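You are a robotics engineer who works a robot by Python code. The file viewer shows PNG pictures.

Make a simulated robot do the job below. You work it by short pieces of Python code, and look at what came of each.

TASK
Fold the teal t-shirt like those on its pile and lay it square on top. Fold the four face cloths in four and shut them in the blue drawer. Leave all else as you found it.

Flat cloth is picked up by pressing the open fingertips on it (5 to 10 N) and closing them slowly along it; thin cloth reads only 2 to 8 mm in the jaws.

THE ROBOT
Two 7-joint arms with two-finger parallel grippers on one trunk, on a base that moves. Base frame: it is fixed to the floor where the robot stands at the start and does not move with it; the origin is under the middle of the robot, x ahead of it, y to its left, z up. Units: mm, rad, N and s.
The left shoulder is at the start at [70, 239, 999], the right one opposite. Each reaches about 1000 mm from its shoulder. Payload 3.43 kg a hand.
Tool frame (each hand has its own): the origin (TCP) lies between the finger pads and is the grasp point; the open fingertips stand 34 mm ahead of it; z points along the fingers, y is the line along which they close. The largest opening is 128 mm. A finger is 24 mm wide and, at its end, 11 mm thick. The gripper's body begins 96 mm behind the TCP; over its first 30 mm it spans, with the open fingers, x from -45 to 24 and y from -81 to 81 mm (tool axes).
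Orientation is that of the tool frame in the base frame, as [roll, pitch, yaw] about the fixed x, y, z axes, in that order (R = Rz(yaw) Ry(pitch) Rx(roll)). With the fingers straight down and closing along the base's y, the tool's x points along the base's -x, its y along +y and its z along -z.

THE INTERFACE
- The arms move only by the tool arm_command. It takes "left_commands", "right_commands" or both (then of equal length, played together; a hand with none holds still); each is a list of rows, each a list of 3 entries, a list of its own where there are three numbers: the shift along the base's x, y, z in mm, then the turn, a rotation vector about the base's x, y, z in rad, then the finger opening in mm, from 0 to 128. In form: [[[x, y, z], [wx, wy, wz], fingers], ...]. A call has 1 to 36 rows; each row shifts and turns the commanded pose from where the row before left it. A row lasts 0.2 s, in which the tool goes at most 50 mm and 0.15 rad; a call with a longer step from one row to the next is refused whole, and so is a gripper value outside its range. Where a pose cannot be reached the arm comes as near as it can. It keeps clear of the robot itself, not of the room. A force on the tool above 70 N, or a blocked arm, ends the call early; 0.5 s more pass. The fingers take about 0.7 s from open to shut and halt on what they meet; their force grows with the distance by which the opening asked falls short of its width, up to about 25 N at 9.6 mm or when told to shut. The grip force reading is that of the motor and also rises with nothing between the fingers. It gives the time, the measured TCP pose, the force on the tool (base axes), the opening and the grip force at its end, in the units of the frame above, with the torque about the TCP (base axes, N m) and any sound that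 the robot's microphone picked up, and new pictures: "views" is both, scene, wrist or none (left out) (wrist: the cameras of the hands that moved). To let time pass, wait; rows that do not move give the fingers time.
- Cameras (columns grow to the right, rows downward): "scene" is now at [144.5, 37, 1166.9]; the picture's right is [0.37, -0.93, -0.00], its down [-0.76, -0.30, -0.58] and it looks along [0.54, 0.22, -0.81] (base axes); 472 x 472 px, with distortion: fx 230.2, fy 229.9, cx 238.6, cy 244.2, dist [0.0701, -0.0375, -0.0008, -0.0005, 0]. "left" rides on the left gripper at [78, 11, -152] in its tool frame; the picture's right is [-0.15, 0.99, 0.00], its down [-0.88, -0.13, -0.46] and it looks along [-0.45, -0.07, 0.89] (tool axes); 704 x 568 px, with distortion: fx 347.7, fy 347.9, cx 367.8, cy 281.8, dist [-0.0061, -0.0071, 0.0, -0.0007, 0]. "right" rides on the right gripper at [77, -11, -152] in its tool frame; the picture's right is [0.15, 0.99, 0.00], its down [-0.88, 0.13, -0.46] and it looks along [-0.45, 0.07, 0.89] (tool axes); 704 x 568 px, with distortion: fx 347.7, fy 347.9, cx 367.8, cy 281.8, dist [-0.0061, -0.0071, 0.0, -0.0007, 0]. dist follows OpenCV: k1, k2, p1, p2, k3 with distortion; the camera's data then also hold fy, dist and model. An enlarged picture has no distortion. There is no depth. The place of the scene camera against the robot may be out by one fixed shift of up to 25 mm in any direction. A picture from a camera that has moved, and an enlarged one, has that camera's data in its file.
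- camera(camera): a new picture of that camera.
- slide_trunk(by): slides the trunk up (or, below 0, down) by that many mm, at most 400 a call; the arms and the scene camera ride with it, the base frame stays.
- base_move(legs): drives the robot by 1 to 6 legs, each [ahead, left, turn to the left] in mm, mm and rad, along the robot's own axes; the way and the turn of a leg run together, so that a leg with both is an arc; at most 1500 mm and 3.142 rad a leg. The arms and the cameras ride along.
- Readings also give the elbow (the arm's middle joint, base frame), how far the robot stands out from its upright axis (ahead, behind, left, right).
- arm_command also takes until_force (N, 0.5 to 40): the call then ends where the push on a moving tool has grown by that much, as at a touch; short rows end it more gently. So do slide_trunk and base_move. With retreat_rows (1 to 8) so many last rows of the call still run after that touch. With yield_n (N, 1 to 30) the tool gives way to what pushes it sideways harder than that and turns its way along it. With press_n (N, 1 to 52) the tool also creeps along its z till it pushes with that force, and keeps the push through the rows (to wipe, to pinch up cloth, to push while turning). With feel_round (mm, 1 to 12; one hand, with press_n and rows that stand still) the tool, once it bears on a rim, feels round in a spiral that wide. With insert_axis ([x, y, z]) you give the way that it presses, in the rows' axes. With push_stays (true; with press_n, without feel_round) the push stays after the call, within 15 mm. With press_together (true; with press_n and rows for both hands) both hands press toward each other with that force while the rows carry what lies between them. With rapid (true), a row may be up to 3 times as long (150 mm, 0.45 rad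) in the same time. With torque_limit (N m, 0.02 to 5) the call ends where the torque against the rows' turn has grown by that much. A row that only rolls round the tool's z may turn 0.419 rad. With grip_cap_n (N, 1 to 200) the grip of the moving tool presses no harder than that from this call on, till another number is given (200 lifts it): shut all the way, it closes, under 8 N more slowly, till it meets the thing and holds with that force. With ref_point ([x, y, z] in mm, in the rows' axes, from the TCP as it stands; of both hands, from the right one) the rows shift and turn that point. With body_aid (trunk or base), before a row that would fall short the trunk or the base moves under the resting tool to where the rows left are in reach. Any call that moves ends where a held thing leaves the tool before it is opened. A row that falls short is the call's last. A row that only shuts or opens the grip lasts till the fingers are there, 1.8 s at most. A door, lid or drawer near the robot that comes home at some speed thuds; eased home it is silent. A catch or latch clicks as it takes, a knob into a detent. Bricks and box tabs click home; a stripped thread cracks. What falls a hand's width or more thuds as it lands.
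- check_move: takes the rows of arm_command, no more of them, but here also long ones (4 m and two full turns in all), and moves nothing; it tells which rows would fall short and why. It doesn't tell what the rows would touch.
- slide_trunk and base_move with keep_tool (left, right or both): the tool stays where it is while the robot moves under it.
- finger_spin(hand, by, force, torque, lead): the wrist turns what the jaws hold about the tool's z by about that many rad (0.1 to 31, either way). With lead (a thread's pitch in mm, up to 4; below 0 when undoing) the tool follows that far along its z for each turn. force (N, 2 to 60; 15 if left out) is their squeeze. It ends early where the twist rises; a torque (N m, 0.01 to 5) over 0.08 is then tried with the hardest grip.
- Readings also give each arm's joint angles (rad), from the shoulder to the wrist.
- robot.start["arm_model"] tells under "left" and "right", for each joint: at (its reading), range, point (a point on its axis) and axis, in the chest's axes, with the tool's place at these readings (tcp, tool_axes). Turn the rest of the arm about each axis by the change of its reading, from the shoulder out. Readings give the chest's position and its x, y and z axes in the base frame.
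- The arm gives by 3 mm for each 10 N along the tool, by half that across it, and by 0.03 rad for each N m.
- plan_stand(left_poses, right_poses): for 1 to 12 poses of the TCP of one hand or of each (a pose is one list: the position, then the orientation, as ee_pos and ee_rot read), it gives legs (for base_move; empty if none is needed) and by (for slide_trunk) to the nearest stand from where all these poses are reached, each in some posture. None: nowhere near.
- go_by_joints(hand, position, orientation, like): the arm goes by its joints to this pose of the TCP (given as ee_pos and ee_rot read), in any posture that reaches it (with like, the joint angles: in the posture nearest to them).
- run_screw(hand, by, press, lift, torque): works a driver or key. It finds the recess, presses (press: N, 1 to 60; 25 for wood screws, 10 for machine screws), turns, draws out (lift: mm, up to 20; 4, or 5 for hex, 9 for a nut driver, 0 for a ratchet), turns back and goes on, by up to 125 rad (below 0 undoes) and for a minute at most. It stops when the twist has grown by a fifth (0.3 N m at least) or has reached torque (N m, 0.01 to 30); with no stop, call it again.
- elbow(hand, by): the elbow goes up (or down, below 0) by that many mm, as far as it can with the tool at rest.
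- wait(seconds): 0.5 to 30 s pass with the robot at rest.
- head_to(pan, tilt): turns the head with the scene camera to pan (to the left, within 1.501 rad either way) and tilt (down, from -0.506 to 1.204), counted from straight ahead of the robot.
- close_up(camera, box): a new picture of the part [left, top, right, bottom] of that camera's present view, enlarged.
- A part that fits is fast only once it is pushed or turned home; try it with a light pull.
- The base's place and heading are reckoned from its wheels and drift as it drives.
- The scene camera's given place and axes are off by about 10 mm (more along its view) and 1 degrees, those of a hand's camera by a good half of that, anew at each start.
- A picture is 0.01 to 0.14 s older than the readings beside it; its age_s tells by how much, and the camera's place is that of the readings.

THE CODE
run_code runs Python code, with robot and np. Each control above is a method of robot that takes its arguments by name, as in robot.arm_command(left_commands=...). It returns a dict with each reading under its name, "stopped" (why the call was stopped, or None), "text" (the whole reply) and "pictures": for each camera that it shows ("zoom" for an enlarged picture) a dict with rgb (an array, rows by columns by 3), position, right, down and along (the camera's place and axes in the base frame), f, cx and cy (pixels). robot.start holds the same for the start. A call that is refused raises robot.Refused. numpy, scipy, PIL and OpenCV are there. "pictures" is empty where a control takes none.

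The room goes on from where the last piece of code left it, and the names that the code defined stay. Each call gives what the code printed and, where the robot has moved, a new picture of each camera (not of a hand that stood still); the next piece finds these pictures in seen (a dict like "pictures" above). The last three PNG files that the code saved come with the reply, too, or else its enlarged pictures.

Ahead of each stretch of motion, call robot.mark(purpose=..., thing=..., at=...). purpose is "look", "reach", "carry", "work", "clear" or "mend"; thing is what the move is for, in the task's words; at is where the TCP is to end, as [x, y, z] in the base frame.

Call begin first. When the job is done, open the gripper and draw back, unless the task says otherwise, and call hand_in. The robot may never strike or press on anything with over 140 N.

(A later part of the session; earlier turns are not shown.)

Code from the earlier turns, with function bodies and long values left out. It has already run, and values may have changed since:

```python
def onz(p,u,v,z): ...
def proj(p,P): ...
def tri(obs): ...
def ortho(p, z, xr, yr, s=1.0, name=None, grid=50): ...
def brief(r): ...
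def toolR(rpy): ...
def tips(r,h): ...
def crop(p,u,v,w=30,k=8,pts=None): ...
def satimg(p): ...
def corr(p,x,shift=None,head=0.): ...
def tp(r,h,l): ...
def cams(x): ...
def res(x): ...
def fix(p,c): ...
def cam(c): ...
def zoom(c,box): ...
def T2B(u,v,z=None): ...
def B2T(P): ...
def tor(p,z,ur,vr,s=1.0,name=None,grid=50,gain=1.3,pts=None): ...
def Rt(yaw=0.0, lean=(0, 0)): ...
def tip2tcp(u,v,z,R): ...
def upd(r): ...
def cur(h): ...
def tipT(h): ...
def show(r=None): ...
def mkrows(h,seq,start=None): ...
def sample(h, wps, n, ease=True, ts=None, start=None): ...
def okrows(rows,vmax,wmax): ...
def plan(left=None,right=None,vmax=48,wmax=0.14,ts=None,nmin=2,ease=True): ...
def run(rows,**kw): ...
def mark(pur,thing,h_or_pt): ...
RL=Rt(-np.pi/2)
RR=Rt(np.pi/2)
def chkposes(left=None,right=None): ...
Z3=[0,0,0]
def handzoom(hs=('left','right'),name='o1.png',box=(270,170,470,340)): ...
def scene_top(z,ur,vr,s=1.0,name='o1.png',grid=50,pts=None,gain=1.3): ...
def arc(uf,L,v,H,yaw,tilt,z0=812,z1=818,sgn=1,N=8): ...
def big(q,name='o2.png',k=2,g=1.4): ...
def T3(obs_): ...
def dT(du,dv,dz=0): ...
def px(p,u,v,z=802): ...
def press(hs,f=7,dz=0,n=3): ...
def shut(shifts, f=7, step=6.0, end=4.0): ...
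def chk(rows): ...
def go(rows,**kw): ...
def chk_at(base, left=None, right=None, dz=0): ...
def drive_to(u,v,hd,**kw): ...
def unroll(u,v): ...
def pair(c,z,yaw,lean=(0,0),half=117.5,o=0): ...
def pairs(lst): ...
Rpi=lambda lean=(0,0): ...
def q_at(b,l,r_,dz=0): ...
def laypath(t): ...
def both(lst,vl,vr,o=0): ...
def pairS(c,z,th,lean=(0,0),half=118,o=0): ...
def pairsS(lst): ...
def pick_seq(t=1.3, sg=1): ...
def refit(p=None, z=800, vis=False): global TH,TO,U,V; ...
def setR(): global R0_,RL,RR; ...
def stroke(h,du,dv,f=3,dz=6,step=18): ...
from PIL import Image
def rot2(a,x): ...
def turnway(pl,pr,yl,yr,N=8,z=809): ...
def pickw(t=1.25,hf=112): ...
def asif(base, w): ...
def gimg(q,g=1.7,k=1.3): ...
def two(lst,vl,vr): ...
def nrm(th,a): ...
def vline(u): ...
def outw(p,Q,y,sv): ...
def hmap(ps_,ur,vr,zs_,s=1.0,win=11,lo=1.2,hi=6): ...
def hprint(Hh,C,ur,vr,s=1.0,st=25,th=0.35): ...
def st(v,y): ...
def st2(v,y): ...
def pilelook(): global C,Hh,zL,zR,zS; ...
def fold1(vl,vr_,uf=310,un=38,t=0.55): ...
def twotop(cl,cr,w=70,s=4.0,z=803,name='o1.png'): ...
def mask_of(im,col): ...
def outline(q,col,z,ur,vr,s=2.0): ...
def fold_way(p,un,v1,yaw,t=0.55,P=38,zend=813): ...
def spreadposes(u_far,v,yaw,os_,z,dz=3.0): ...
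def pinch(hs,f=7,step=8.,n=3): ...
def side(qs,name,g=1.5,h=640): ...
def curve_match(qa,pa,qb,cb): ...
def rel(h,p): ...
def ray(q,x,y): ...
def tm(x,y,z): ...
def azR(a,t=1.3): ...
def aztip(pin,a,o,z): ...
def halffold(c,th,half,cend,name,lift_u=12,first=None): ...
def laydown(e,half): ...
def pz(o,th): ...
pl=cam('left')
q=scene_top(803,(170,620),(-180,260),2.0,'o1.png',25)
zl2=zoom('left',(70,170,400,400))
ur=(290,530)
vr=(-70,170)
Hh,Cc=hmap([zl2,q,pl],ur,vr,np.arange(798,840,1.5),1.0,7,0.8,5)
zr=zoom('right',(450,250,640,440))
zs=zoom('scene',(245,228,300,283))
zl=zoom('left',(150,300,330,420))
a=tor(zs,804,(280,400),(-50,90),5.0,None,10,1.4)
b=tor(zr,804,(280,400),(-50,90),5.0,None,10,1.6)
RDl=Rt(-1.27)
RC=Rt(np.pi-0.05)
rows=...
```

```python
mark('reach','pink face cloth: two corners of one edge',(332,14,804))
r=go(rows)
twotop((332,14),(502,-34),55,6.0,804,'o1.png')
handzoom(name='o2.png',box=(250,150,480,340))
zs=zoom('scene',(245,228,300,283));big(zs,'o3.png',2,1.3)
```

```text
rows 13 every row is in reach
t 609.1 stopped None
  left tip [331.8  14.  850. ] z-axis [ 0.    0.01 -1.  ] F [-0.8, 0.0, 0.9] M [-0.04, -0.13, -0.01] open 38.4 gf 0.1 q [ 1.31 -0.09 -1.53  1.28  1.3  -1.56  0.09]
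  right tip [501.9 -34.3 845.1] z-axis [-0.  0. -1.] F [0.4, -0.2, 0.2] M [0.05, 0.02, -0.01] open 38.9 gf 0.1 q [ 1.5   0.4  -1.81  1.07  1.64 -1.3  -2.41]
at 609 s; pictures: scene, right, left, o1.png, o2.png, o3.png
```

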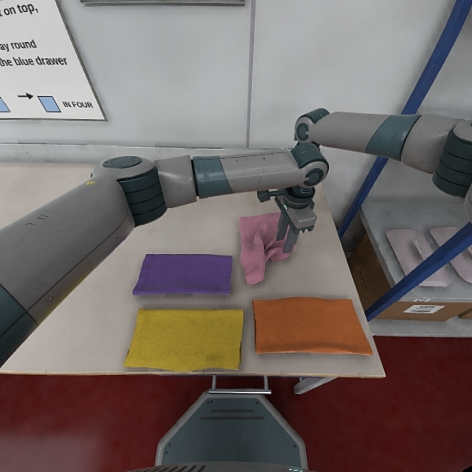

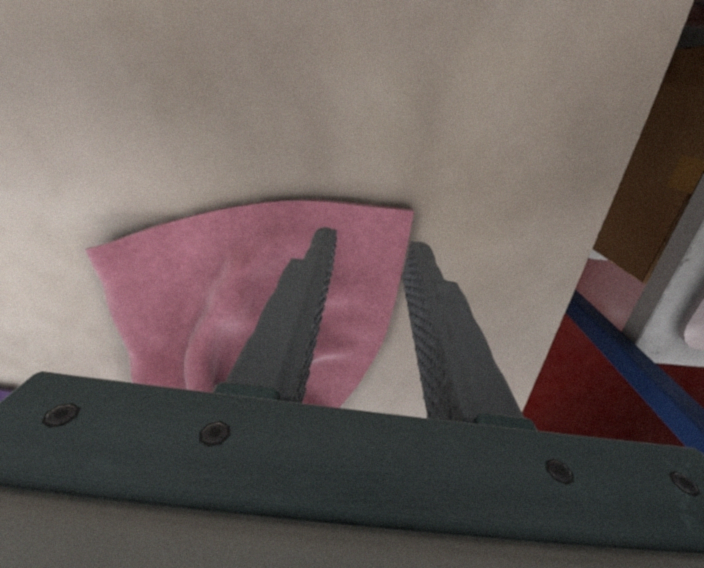

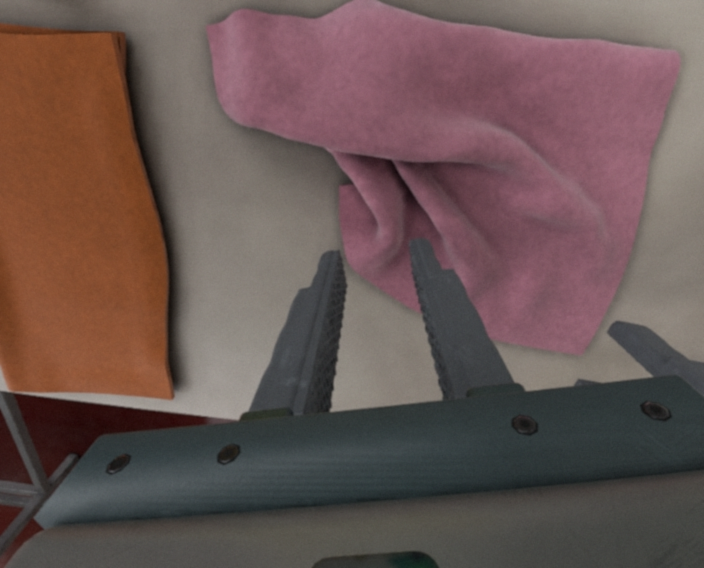

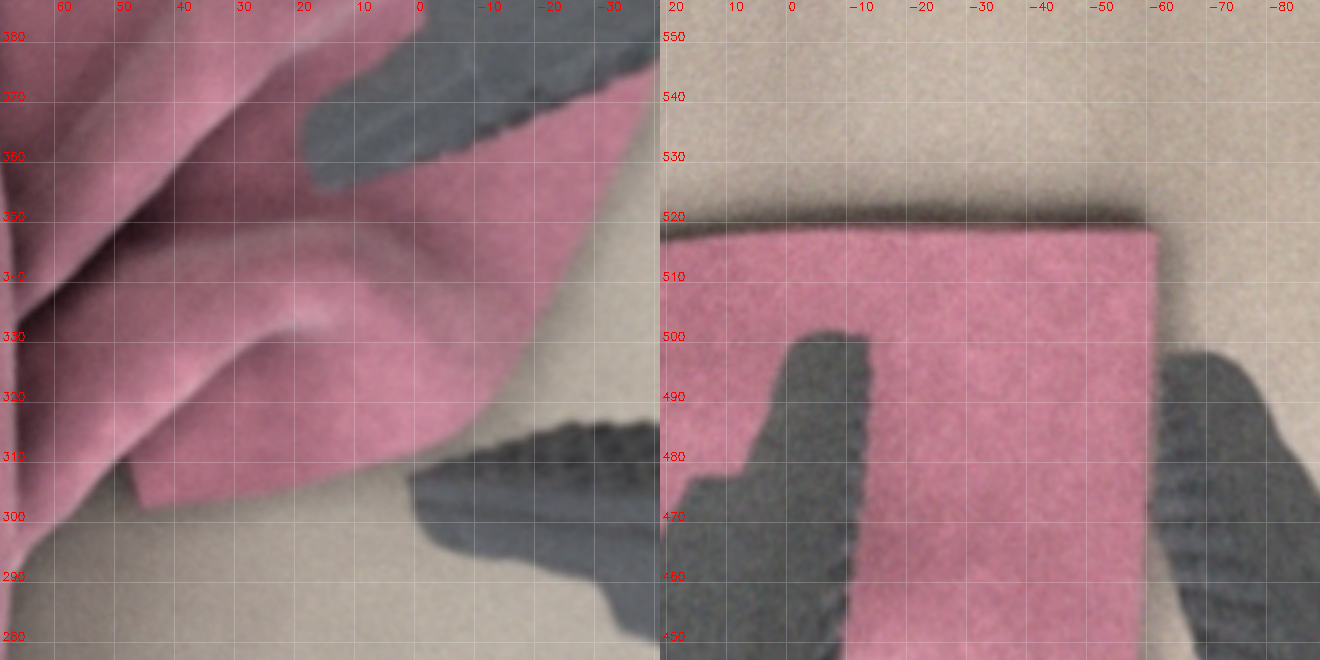

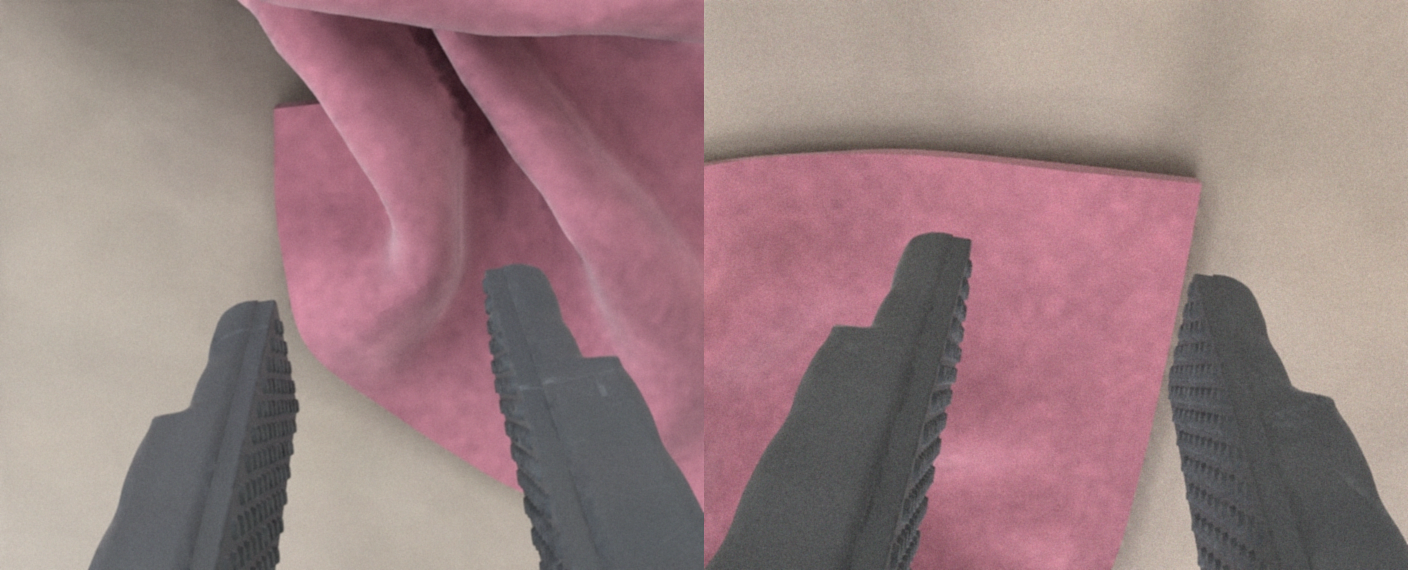

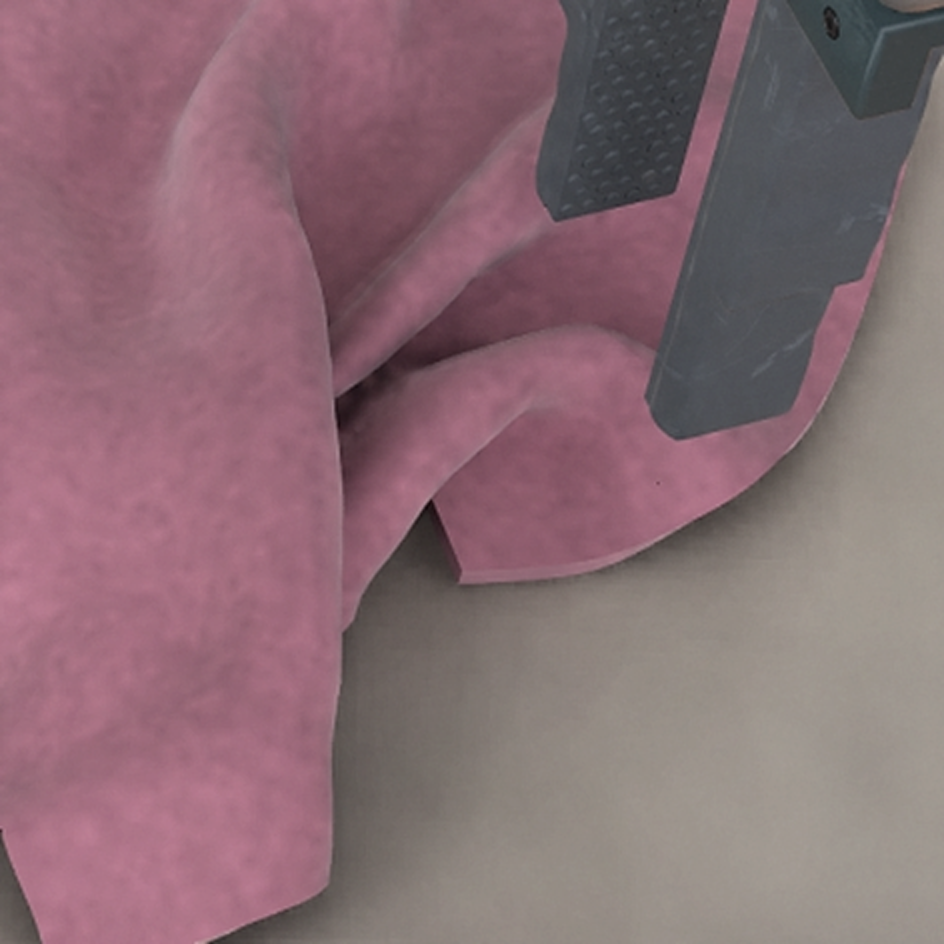

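```python
r=go(plan(left=[((334,19,830),RDl,38),((334,19,808),RDl,38)],right=[((503,-33,828),RC,38),((503,-33,808),RC,38)],vmax=22))
if not r['stopped']:
    r=press(['left','right'],7)
handzoom(name='o2.png',box=(250,150,480,340))
```

```text
rows 2 every row is in reach
t 610.0 stopped None
  left tip [333.9  18.6 808.3] z-axis [ 0.  0. -1.] F [0.0, 0.1, 0.6] M [-0.02, -0.01, 0.01] open 38.4 gf 0.1 q [ 1.25 -0.09 -1.56  1.24  1.25 -1.51  0.05]
  right tip [502.8 -33.1 808.5] z-axis [ 0.  0. -1.] F [0.0, 0.3, 0.1] M [-0.02, -0.03, -0.01] open 38.9 gf 0.1 q [ 1.44  0.39 -1.81  1.03  1.61 -1.26 -2.44]
t 611.4 stopped None
  left tip [333.9  18.9 803.8] z-axis [-0. -0. -1.] F [0.3, 0.1, 4.7] M [0.01, -0.09, 0.0] open 38.4 gf 0.1 q [ 1.25 -0.09 -1.56  1.23  1.25 -1.5   0.04]
  right tip [503.4 -32.7 804. ] z-axis [ 0.    0.01 -1.  ] F [-1.3, -0.6, 8.0] M [-0.07, 0.11, -0.02] open 37.8 gf 0.1 q [ 1.43  0.38 -1.8   1.01  1.61 -1.25 -2.45]
at 611 s; pictures: scene, right, left, o2.png
```

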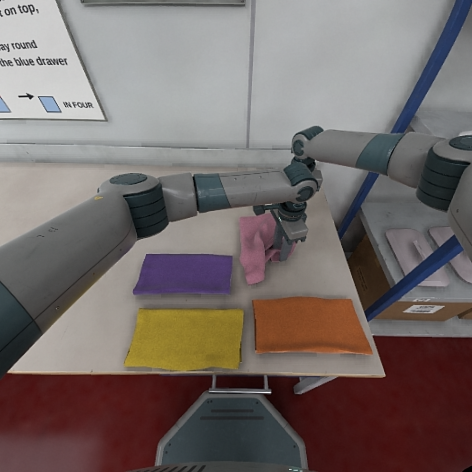

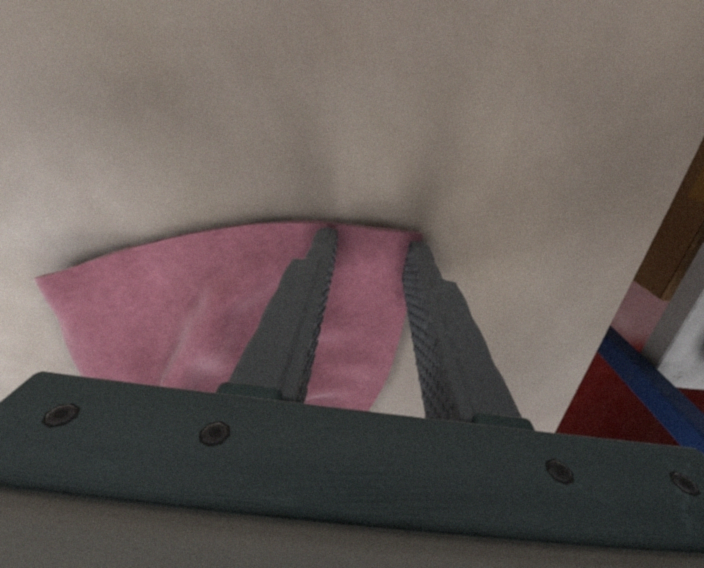

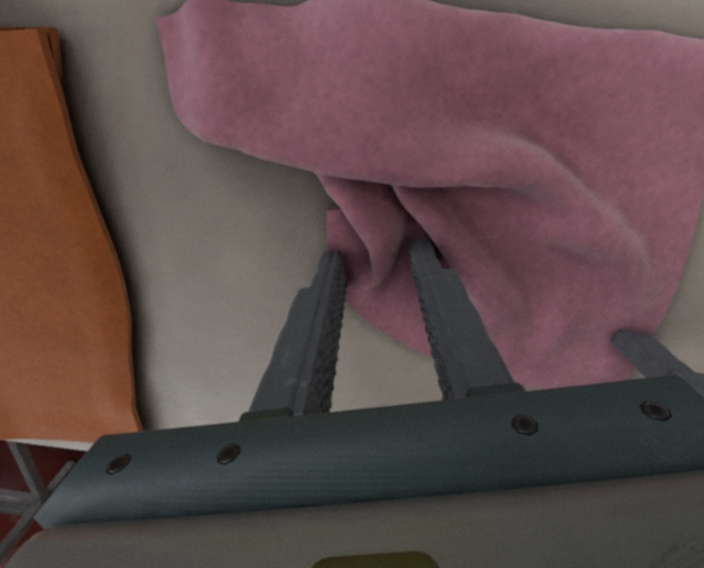

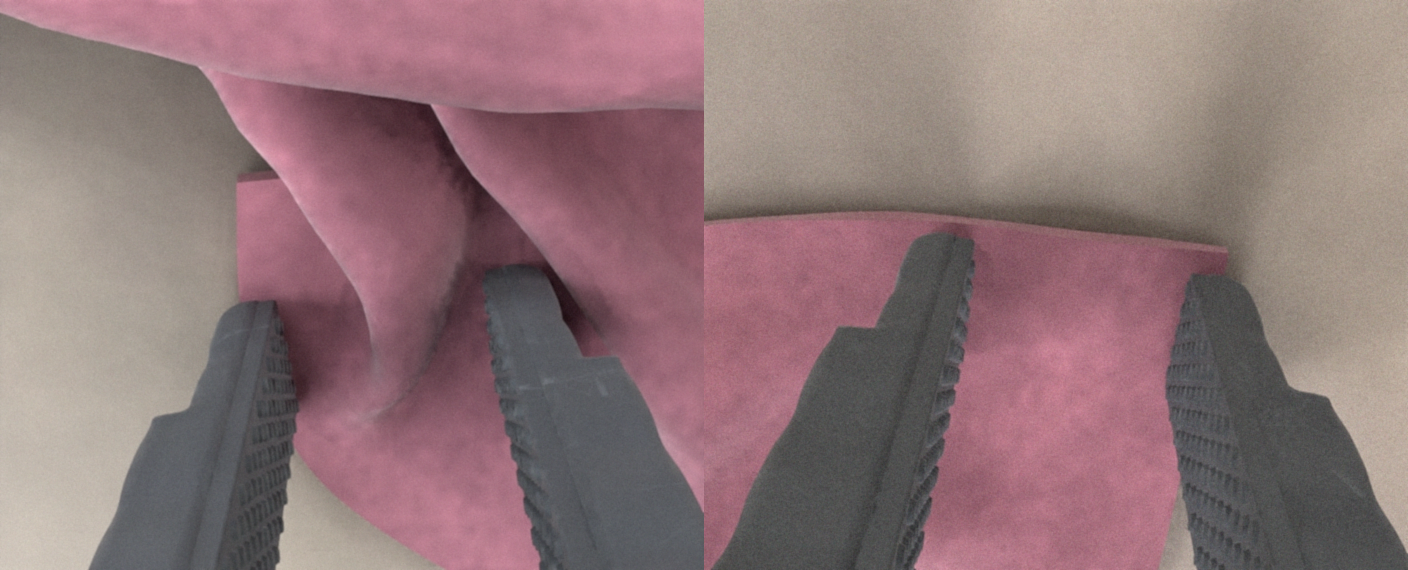

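```python
hs=['left','right']
r=run({h:[[Z3,Z3,38.]]+[[Z3,Z3,float(o)] for o in (30,22,15,8,0,0)] for h in hs},press_n=7)
handzoom(name='o2.png',box=(250,150,480,340))
```

```text
t 614.4 stopped None
  left tip [334.2  18.6 803.7] z-axis [-0.  0. -1.] F [1.5, 0.1, 6.7] M [0.07, -0.12, -0.02] open 6.3 gf 17.3 q [ 1.25 -0.09 -1.56  1.22  1.25 -1.5   0.04]
  right tip [503.7 -32.5 804. ] z-axis [ 0.01  0.01 -1.  ] F [-0.1, 1.2, 7.3] M [-0.1, 0.01, -0.02] open 4.4 gf 24.7 q [ 1.43  0.38 -1.8   1.02  1.6  -1.25 -2.44]
at 614 s; pictures: scene, right, left, o2.png
```

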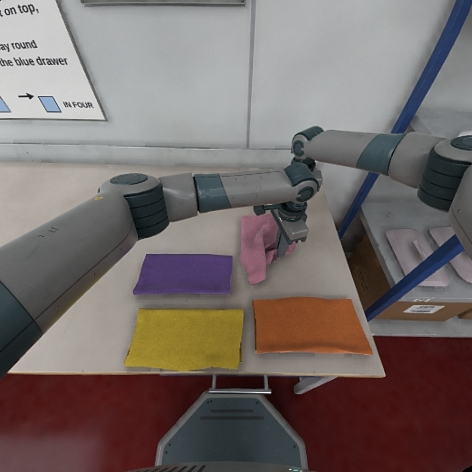

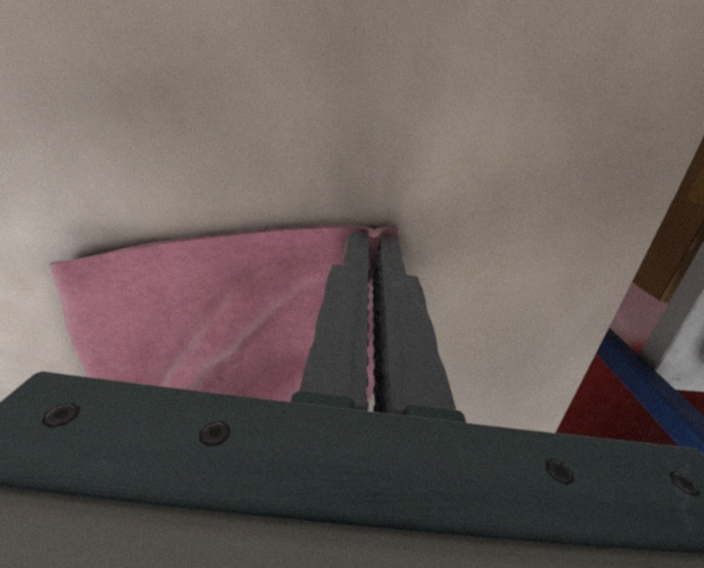

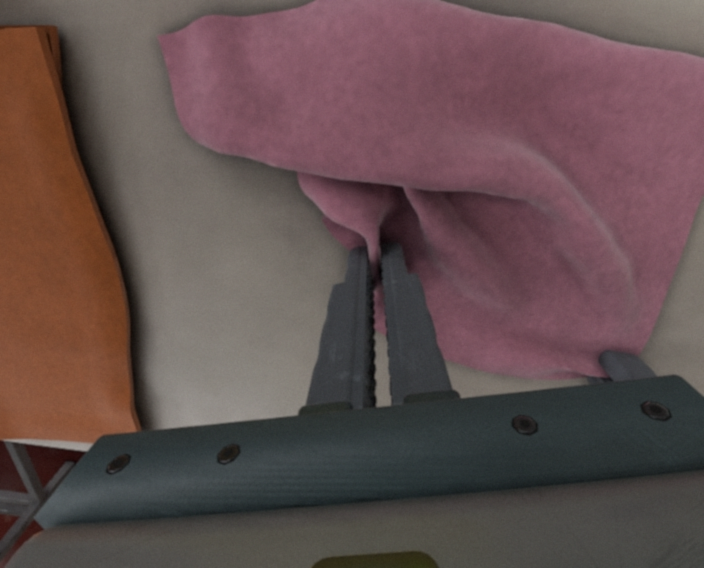

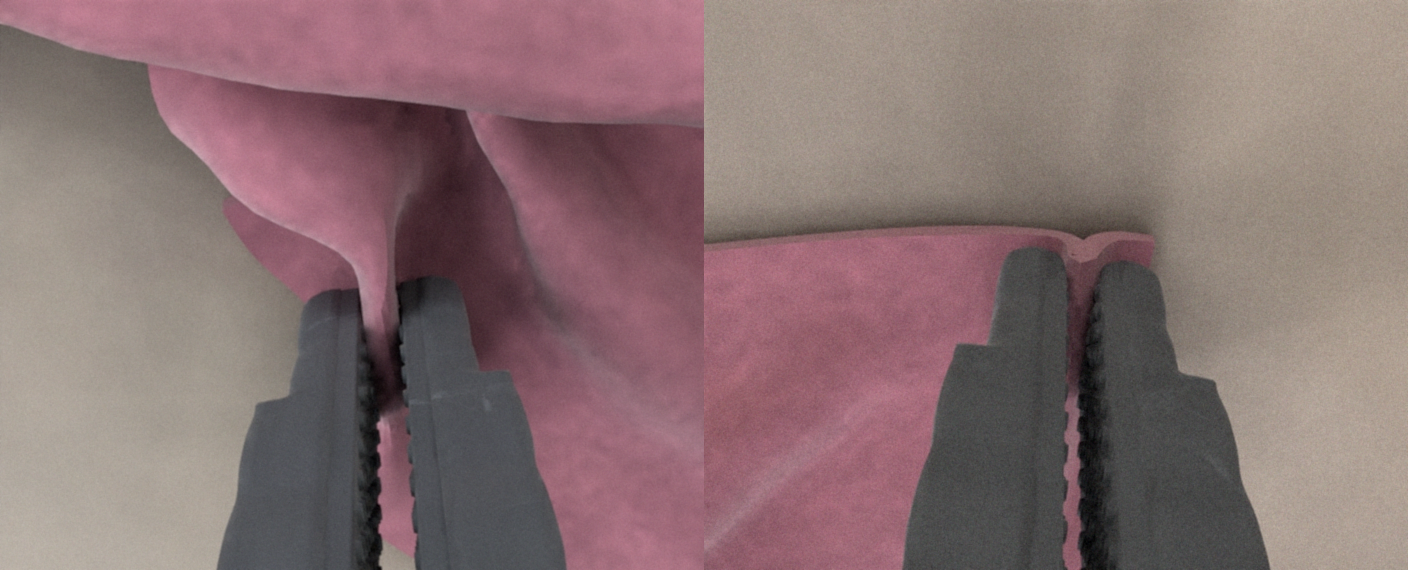

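```python
mark('carry','pink face cloth: let it hang open',(450,118,1075))
rows=plan(left=[((345,35,870),Rt(-1.3),0),((395,85,975),Rt(-1.45),0),((450,118,1075),RL,0)],right=[((500,-52,870),Rt(2.75),0),((478,-85,975),Rt(2.1),0),((450,-92,1075),RR,0)],vmax=32,ts=[1,2.2,3.4])
r=go(rows)
zs=zoom('scene',(170,60,400,290));big(zs,'o1.png',2,1.3)
side([cam('left'),cam('right')],'o2.png',1.4,700)
```

```text
rows 16 every row is in reach
t 618.2 stopped None
  left tip [ 449.   111.7 1072.9] z-axis [-0.01 -0.02 -1.  ] F [1.6, -13.6, 0.1] M [-0.48, -0.31, -0.03] open 6.1 gf 16.4 q [ 1.62  0.01 -1.34  1.03  1.51 -1.78 -0.56]
  right tip [ 449.2  -86.6 1071.8] z-axis [-0.01  0.03 -1.  ] F [-2.4, 13.7, -0.6] M [0.38, 0.11, 0.04] open 4.4 gf 24.8 q [ 1.83  0.62 -1.75  1.38  1.8  -1.57 -0.83]
at 621 s; pictures: scene, right, left, o1.png, o2.png
```

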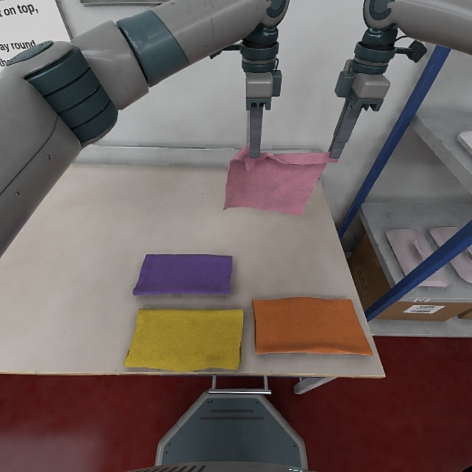

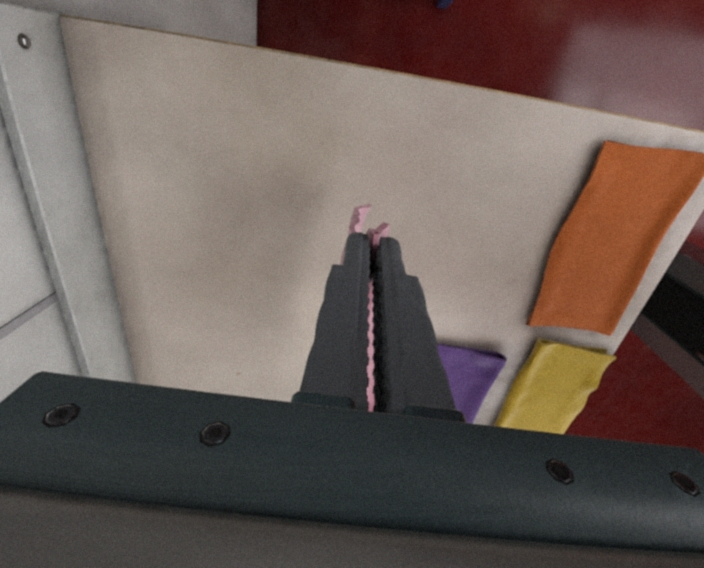

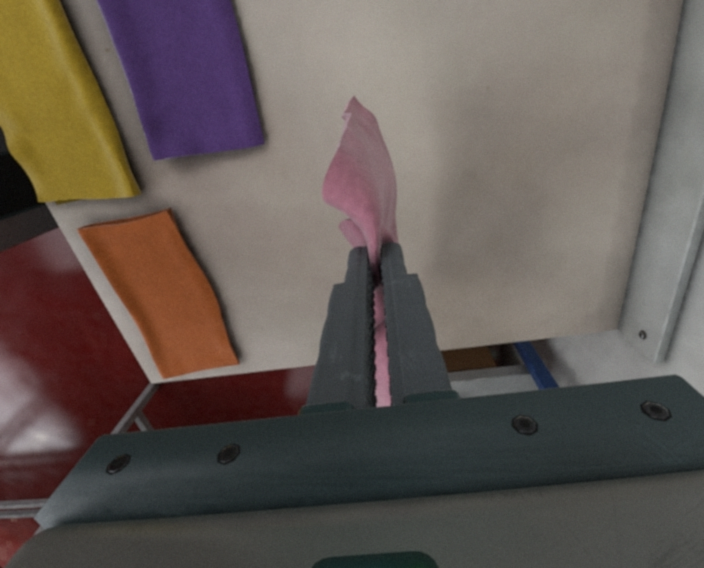

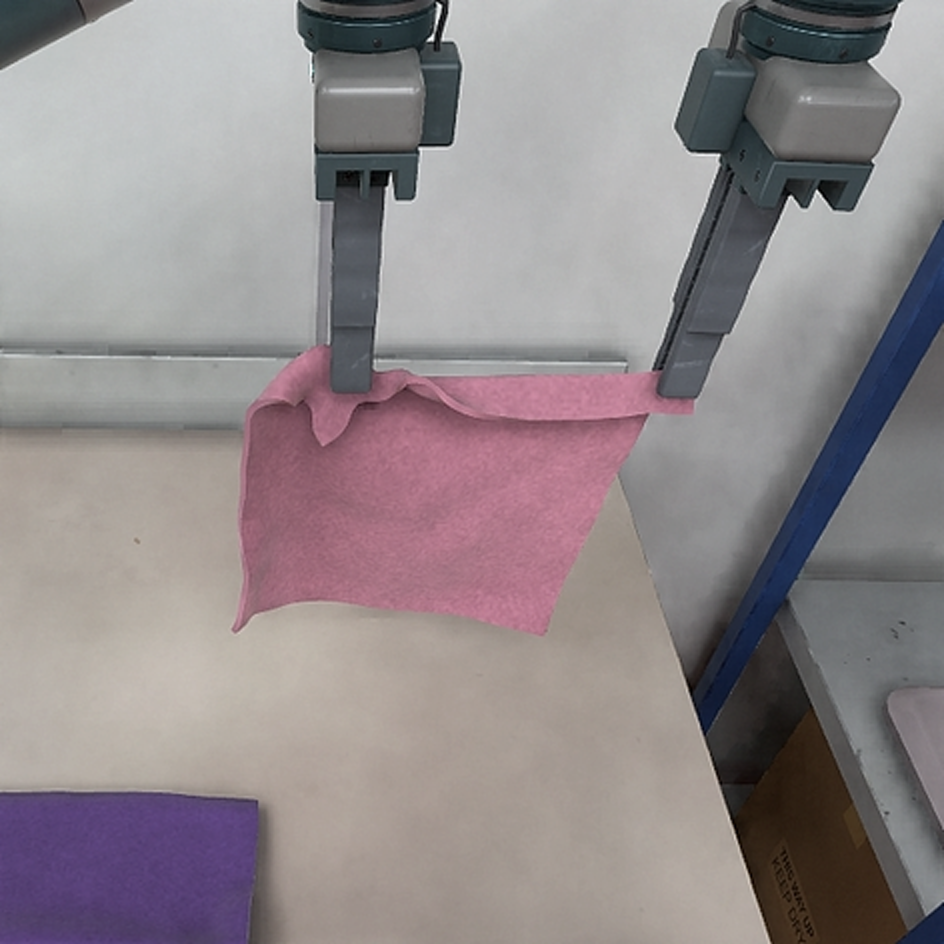

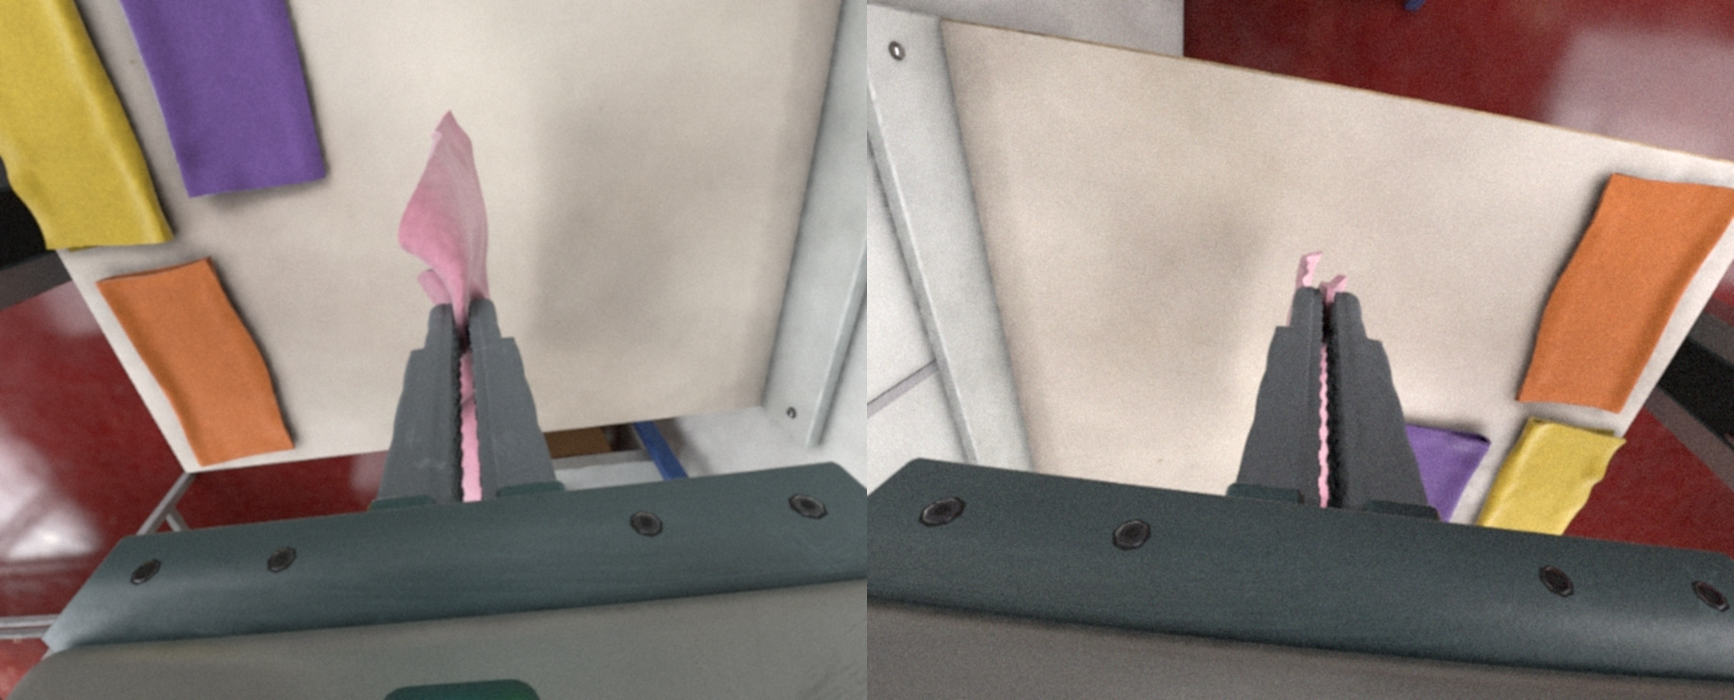

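```python
def LR(lst,vl,vr,o=0): return dict(left=[((u,vl,z),Rt(-np.pi/2,(t,0)),o) for u,z,t in lst],right=[((u,vr,z),Rt(np.pi/2,(t,0)),o) for u,z,t in lst])
mark('carry','pink face cloth: lay it flat',(236,76,816))
A=LR([(468,1052,0),(432,998,0),(345,910,0),(275,862,0),(238,850,0)],76,-115)
A['left'][0]=((468,92,1052),RL,0);A['right'][0]=((468,-99,1052),RR,0)
r=go(plan(**A,vmax=28))
zs=zoom('scene',(210,170,370,330));big(zs,'o1.png',2,1.3)
side([cam('left'),cam('right')],'o2.png',1.4,700)
```

```text
rows 16 every row is in reach
t 626.3 stopped None
  left tip [238.8  79.4 850.9] z-axis [ 0.  0. -1.] F [1.3, -9.8, 0.8] M [-0.3, -0.17, -0.03] open 6.1 gf 17.2 q [ 1.27  0.1  -1.55  1.75  1.27 -1.62  0.06]
  right tip [ 237.8 -116.4  850.7] z-axis [-0. -0. -1.] F [-1.3, 9.9, -0.3] M [0.25, 0.09, 0.06] open 4.2 gf 25.6 q [ 1.57  0.95 -1.94  2.13  1.36 -1.26 -0.34]
at 626 s; pictures: scene, right, left, o1.png, o2.png
```

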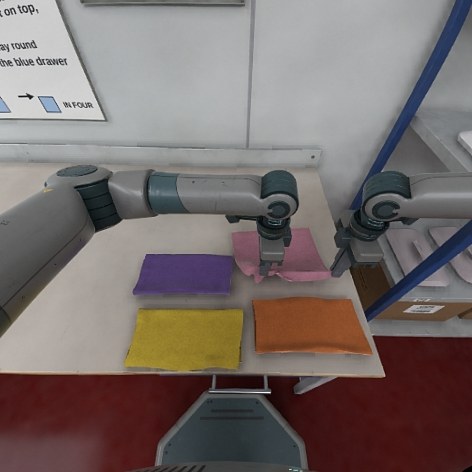

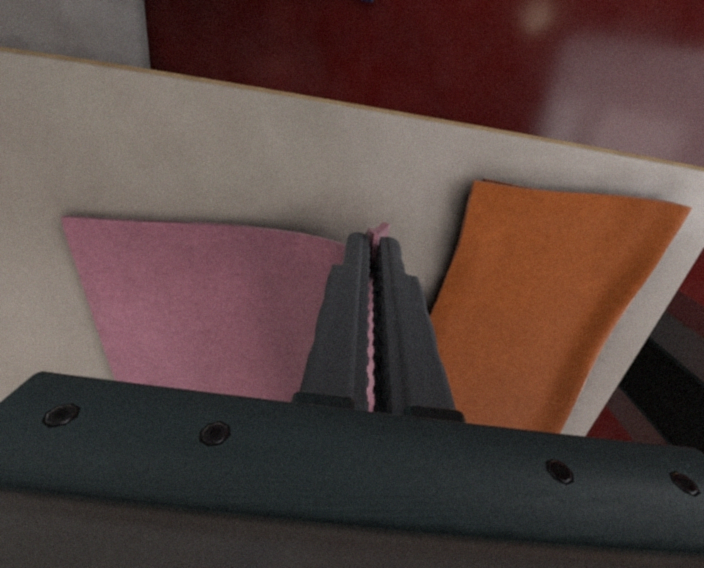

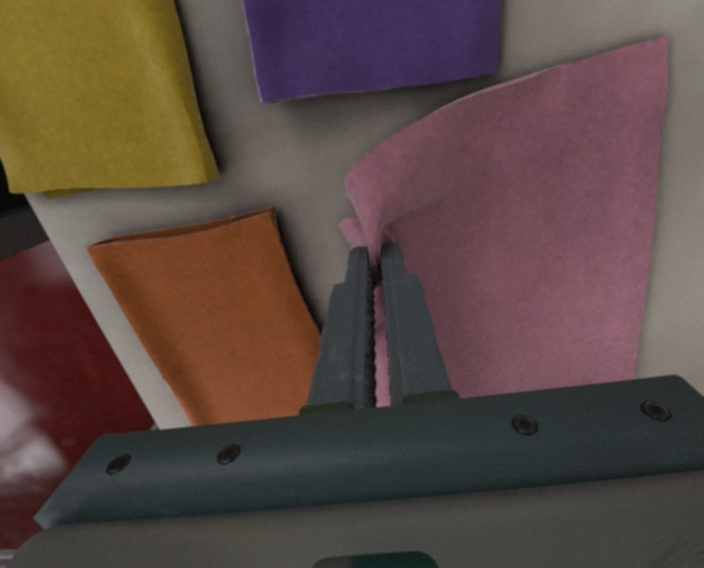

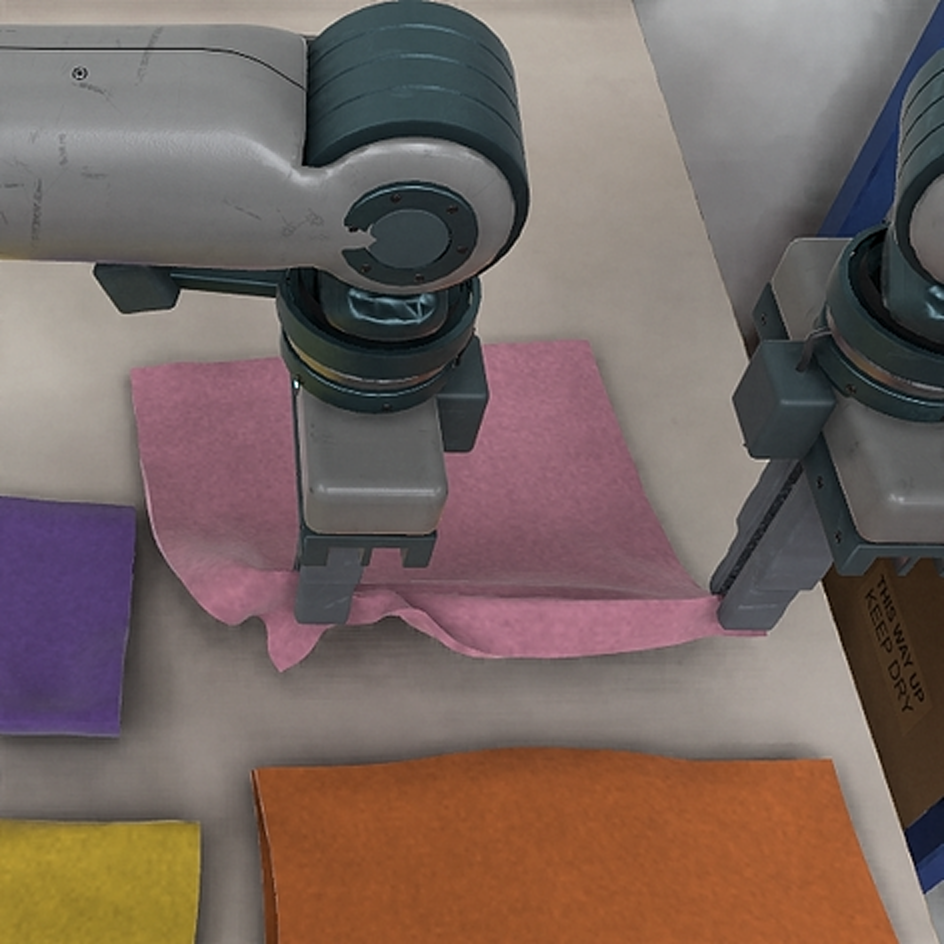

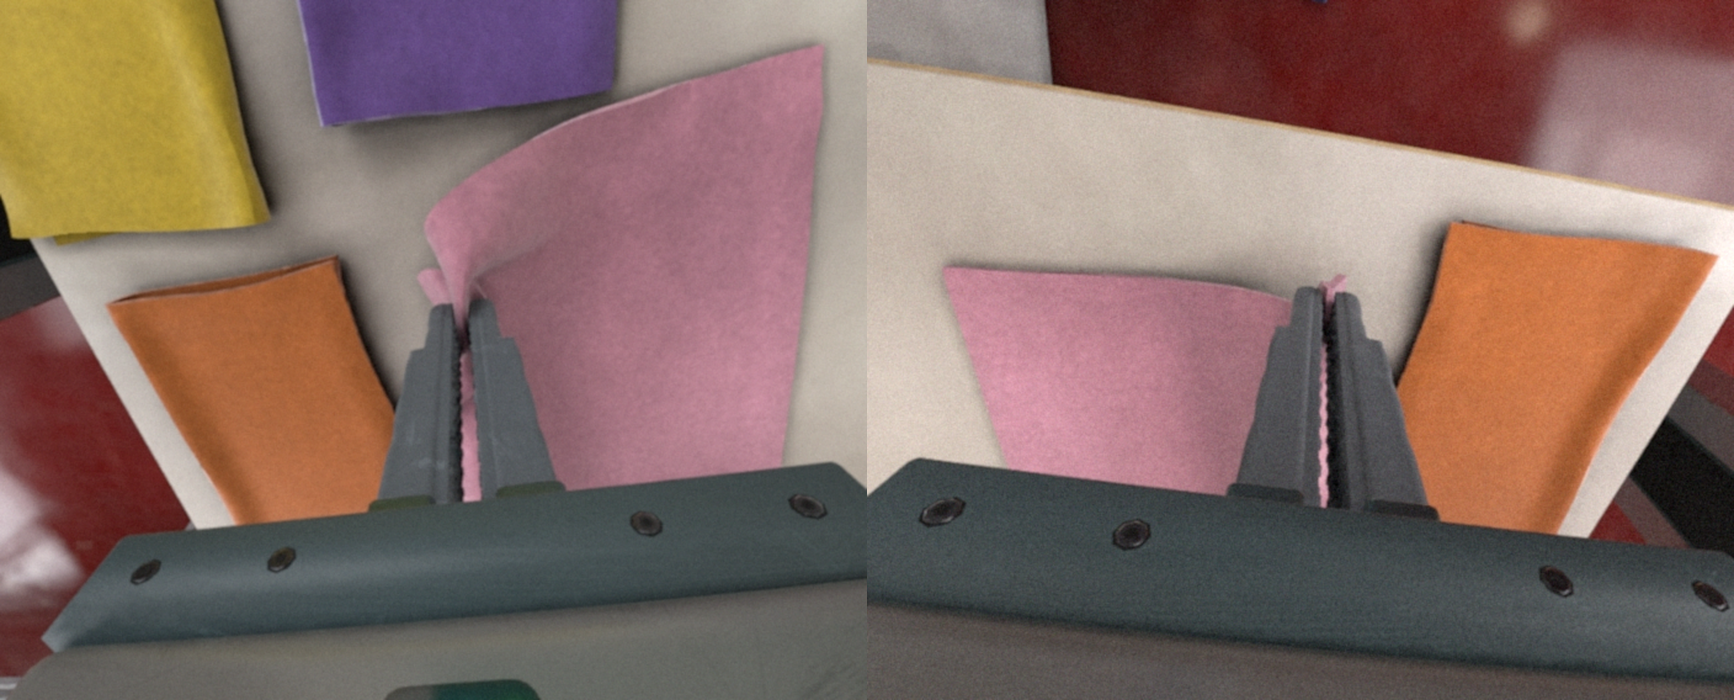

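```python
zl=zoom('left',(300,130,440,290));side([zl,zoom('scene',(240,255,300,295))],'o1.png',1.5,700)
pl=cam('left');pr=cam('right')
print(T3([(pl,420*568/700,272*568/700),(zs,140,335)]))
print('A',px(pl,668,38,803),'B',px(pr,63,217,803))
```

```text
(array([218.8,  97.2, 815.8]), [0.7, 0.7])
A [417.4 171.2 803. ] B [441.3 -93.8 803. ]
at 626 s; pictures: o1.png
```

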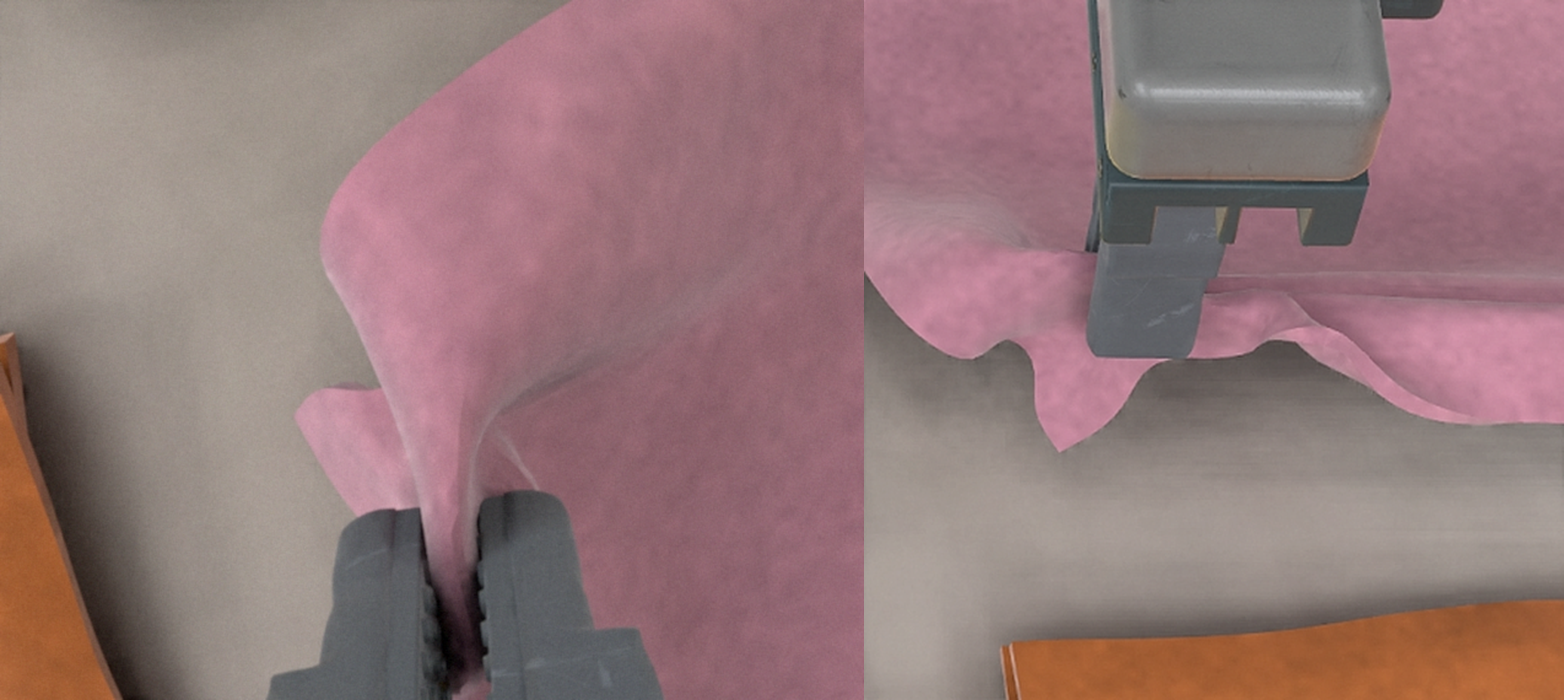

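```python
r=go(plan(left=[((234,80,838),Rt(-np.pi/2,(-0.22,0)),0),((228,81,822),Rt(-np.pi/2,(-0.35,0)),0)],right=[((233,-106,835),RR,0),((222,-102,816),RR,0)],vmax=26))
side([cam('left'),cam('right')],'o2.png',1.4,700)
zs=zoom('scene',(210,190,350,330));big(zs,'o1.png',2,1.3)
```

```text
rows 3 every row is in reach
t 627.6 stopped None
  left tip [227.8  83.9 821.5] z-axis [-0.34  0.02 -0.94] F [0.3, -3.5, 0.1] M [0.09, -0.14, -0.06] open 5.9 gf 16.1 q [ 1.2   0.07 -1.49  1.45  1.52 -1.66 -0.2 ]
  right tip [ 221.6 -105.3  815.5] z-axis [-0.   -0.02 -1.  ] F [0.2, 2.0, -0.1] M [0.19, 0.09, 0.05] open 4.2 gf 25.1 q [ 1.5   0.92 -1.96  2.15  1.27 -1.24 -0.27]
at 628 s; pictures: scene, right, left, o2.png, o1.png
```

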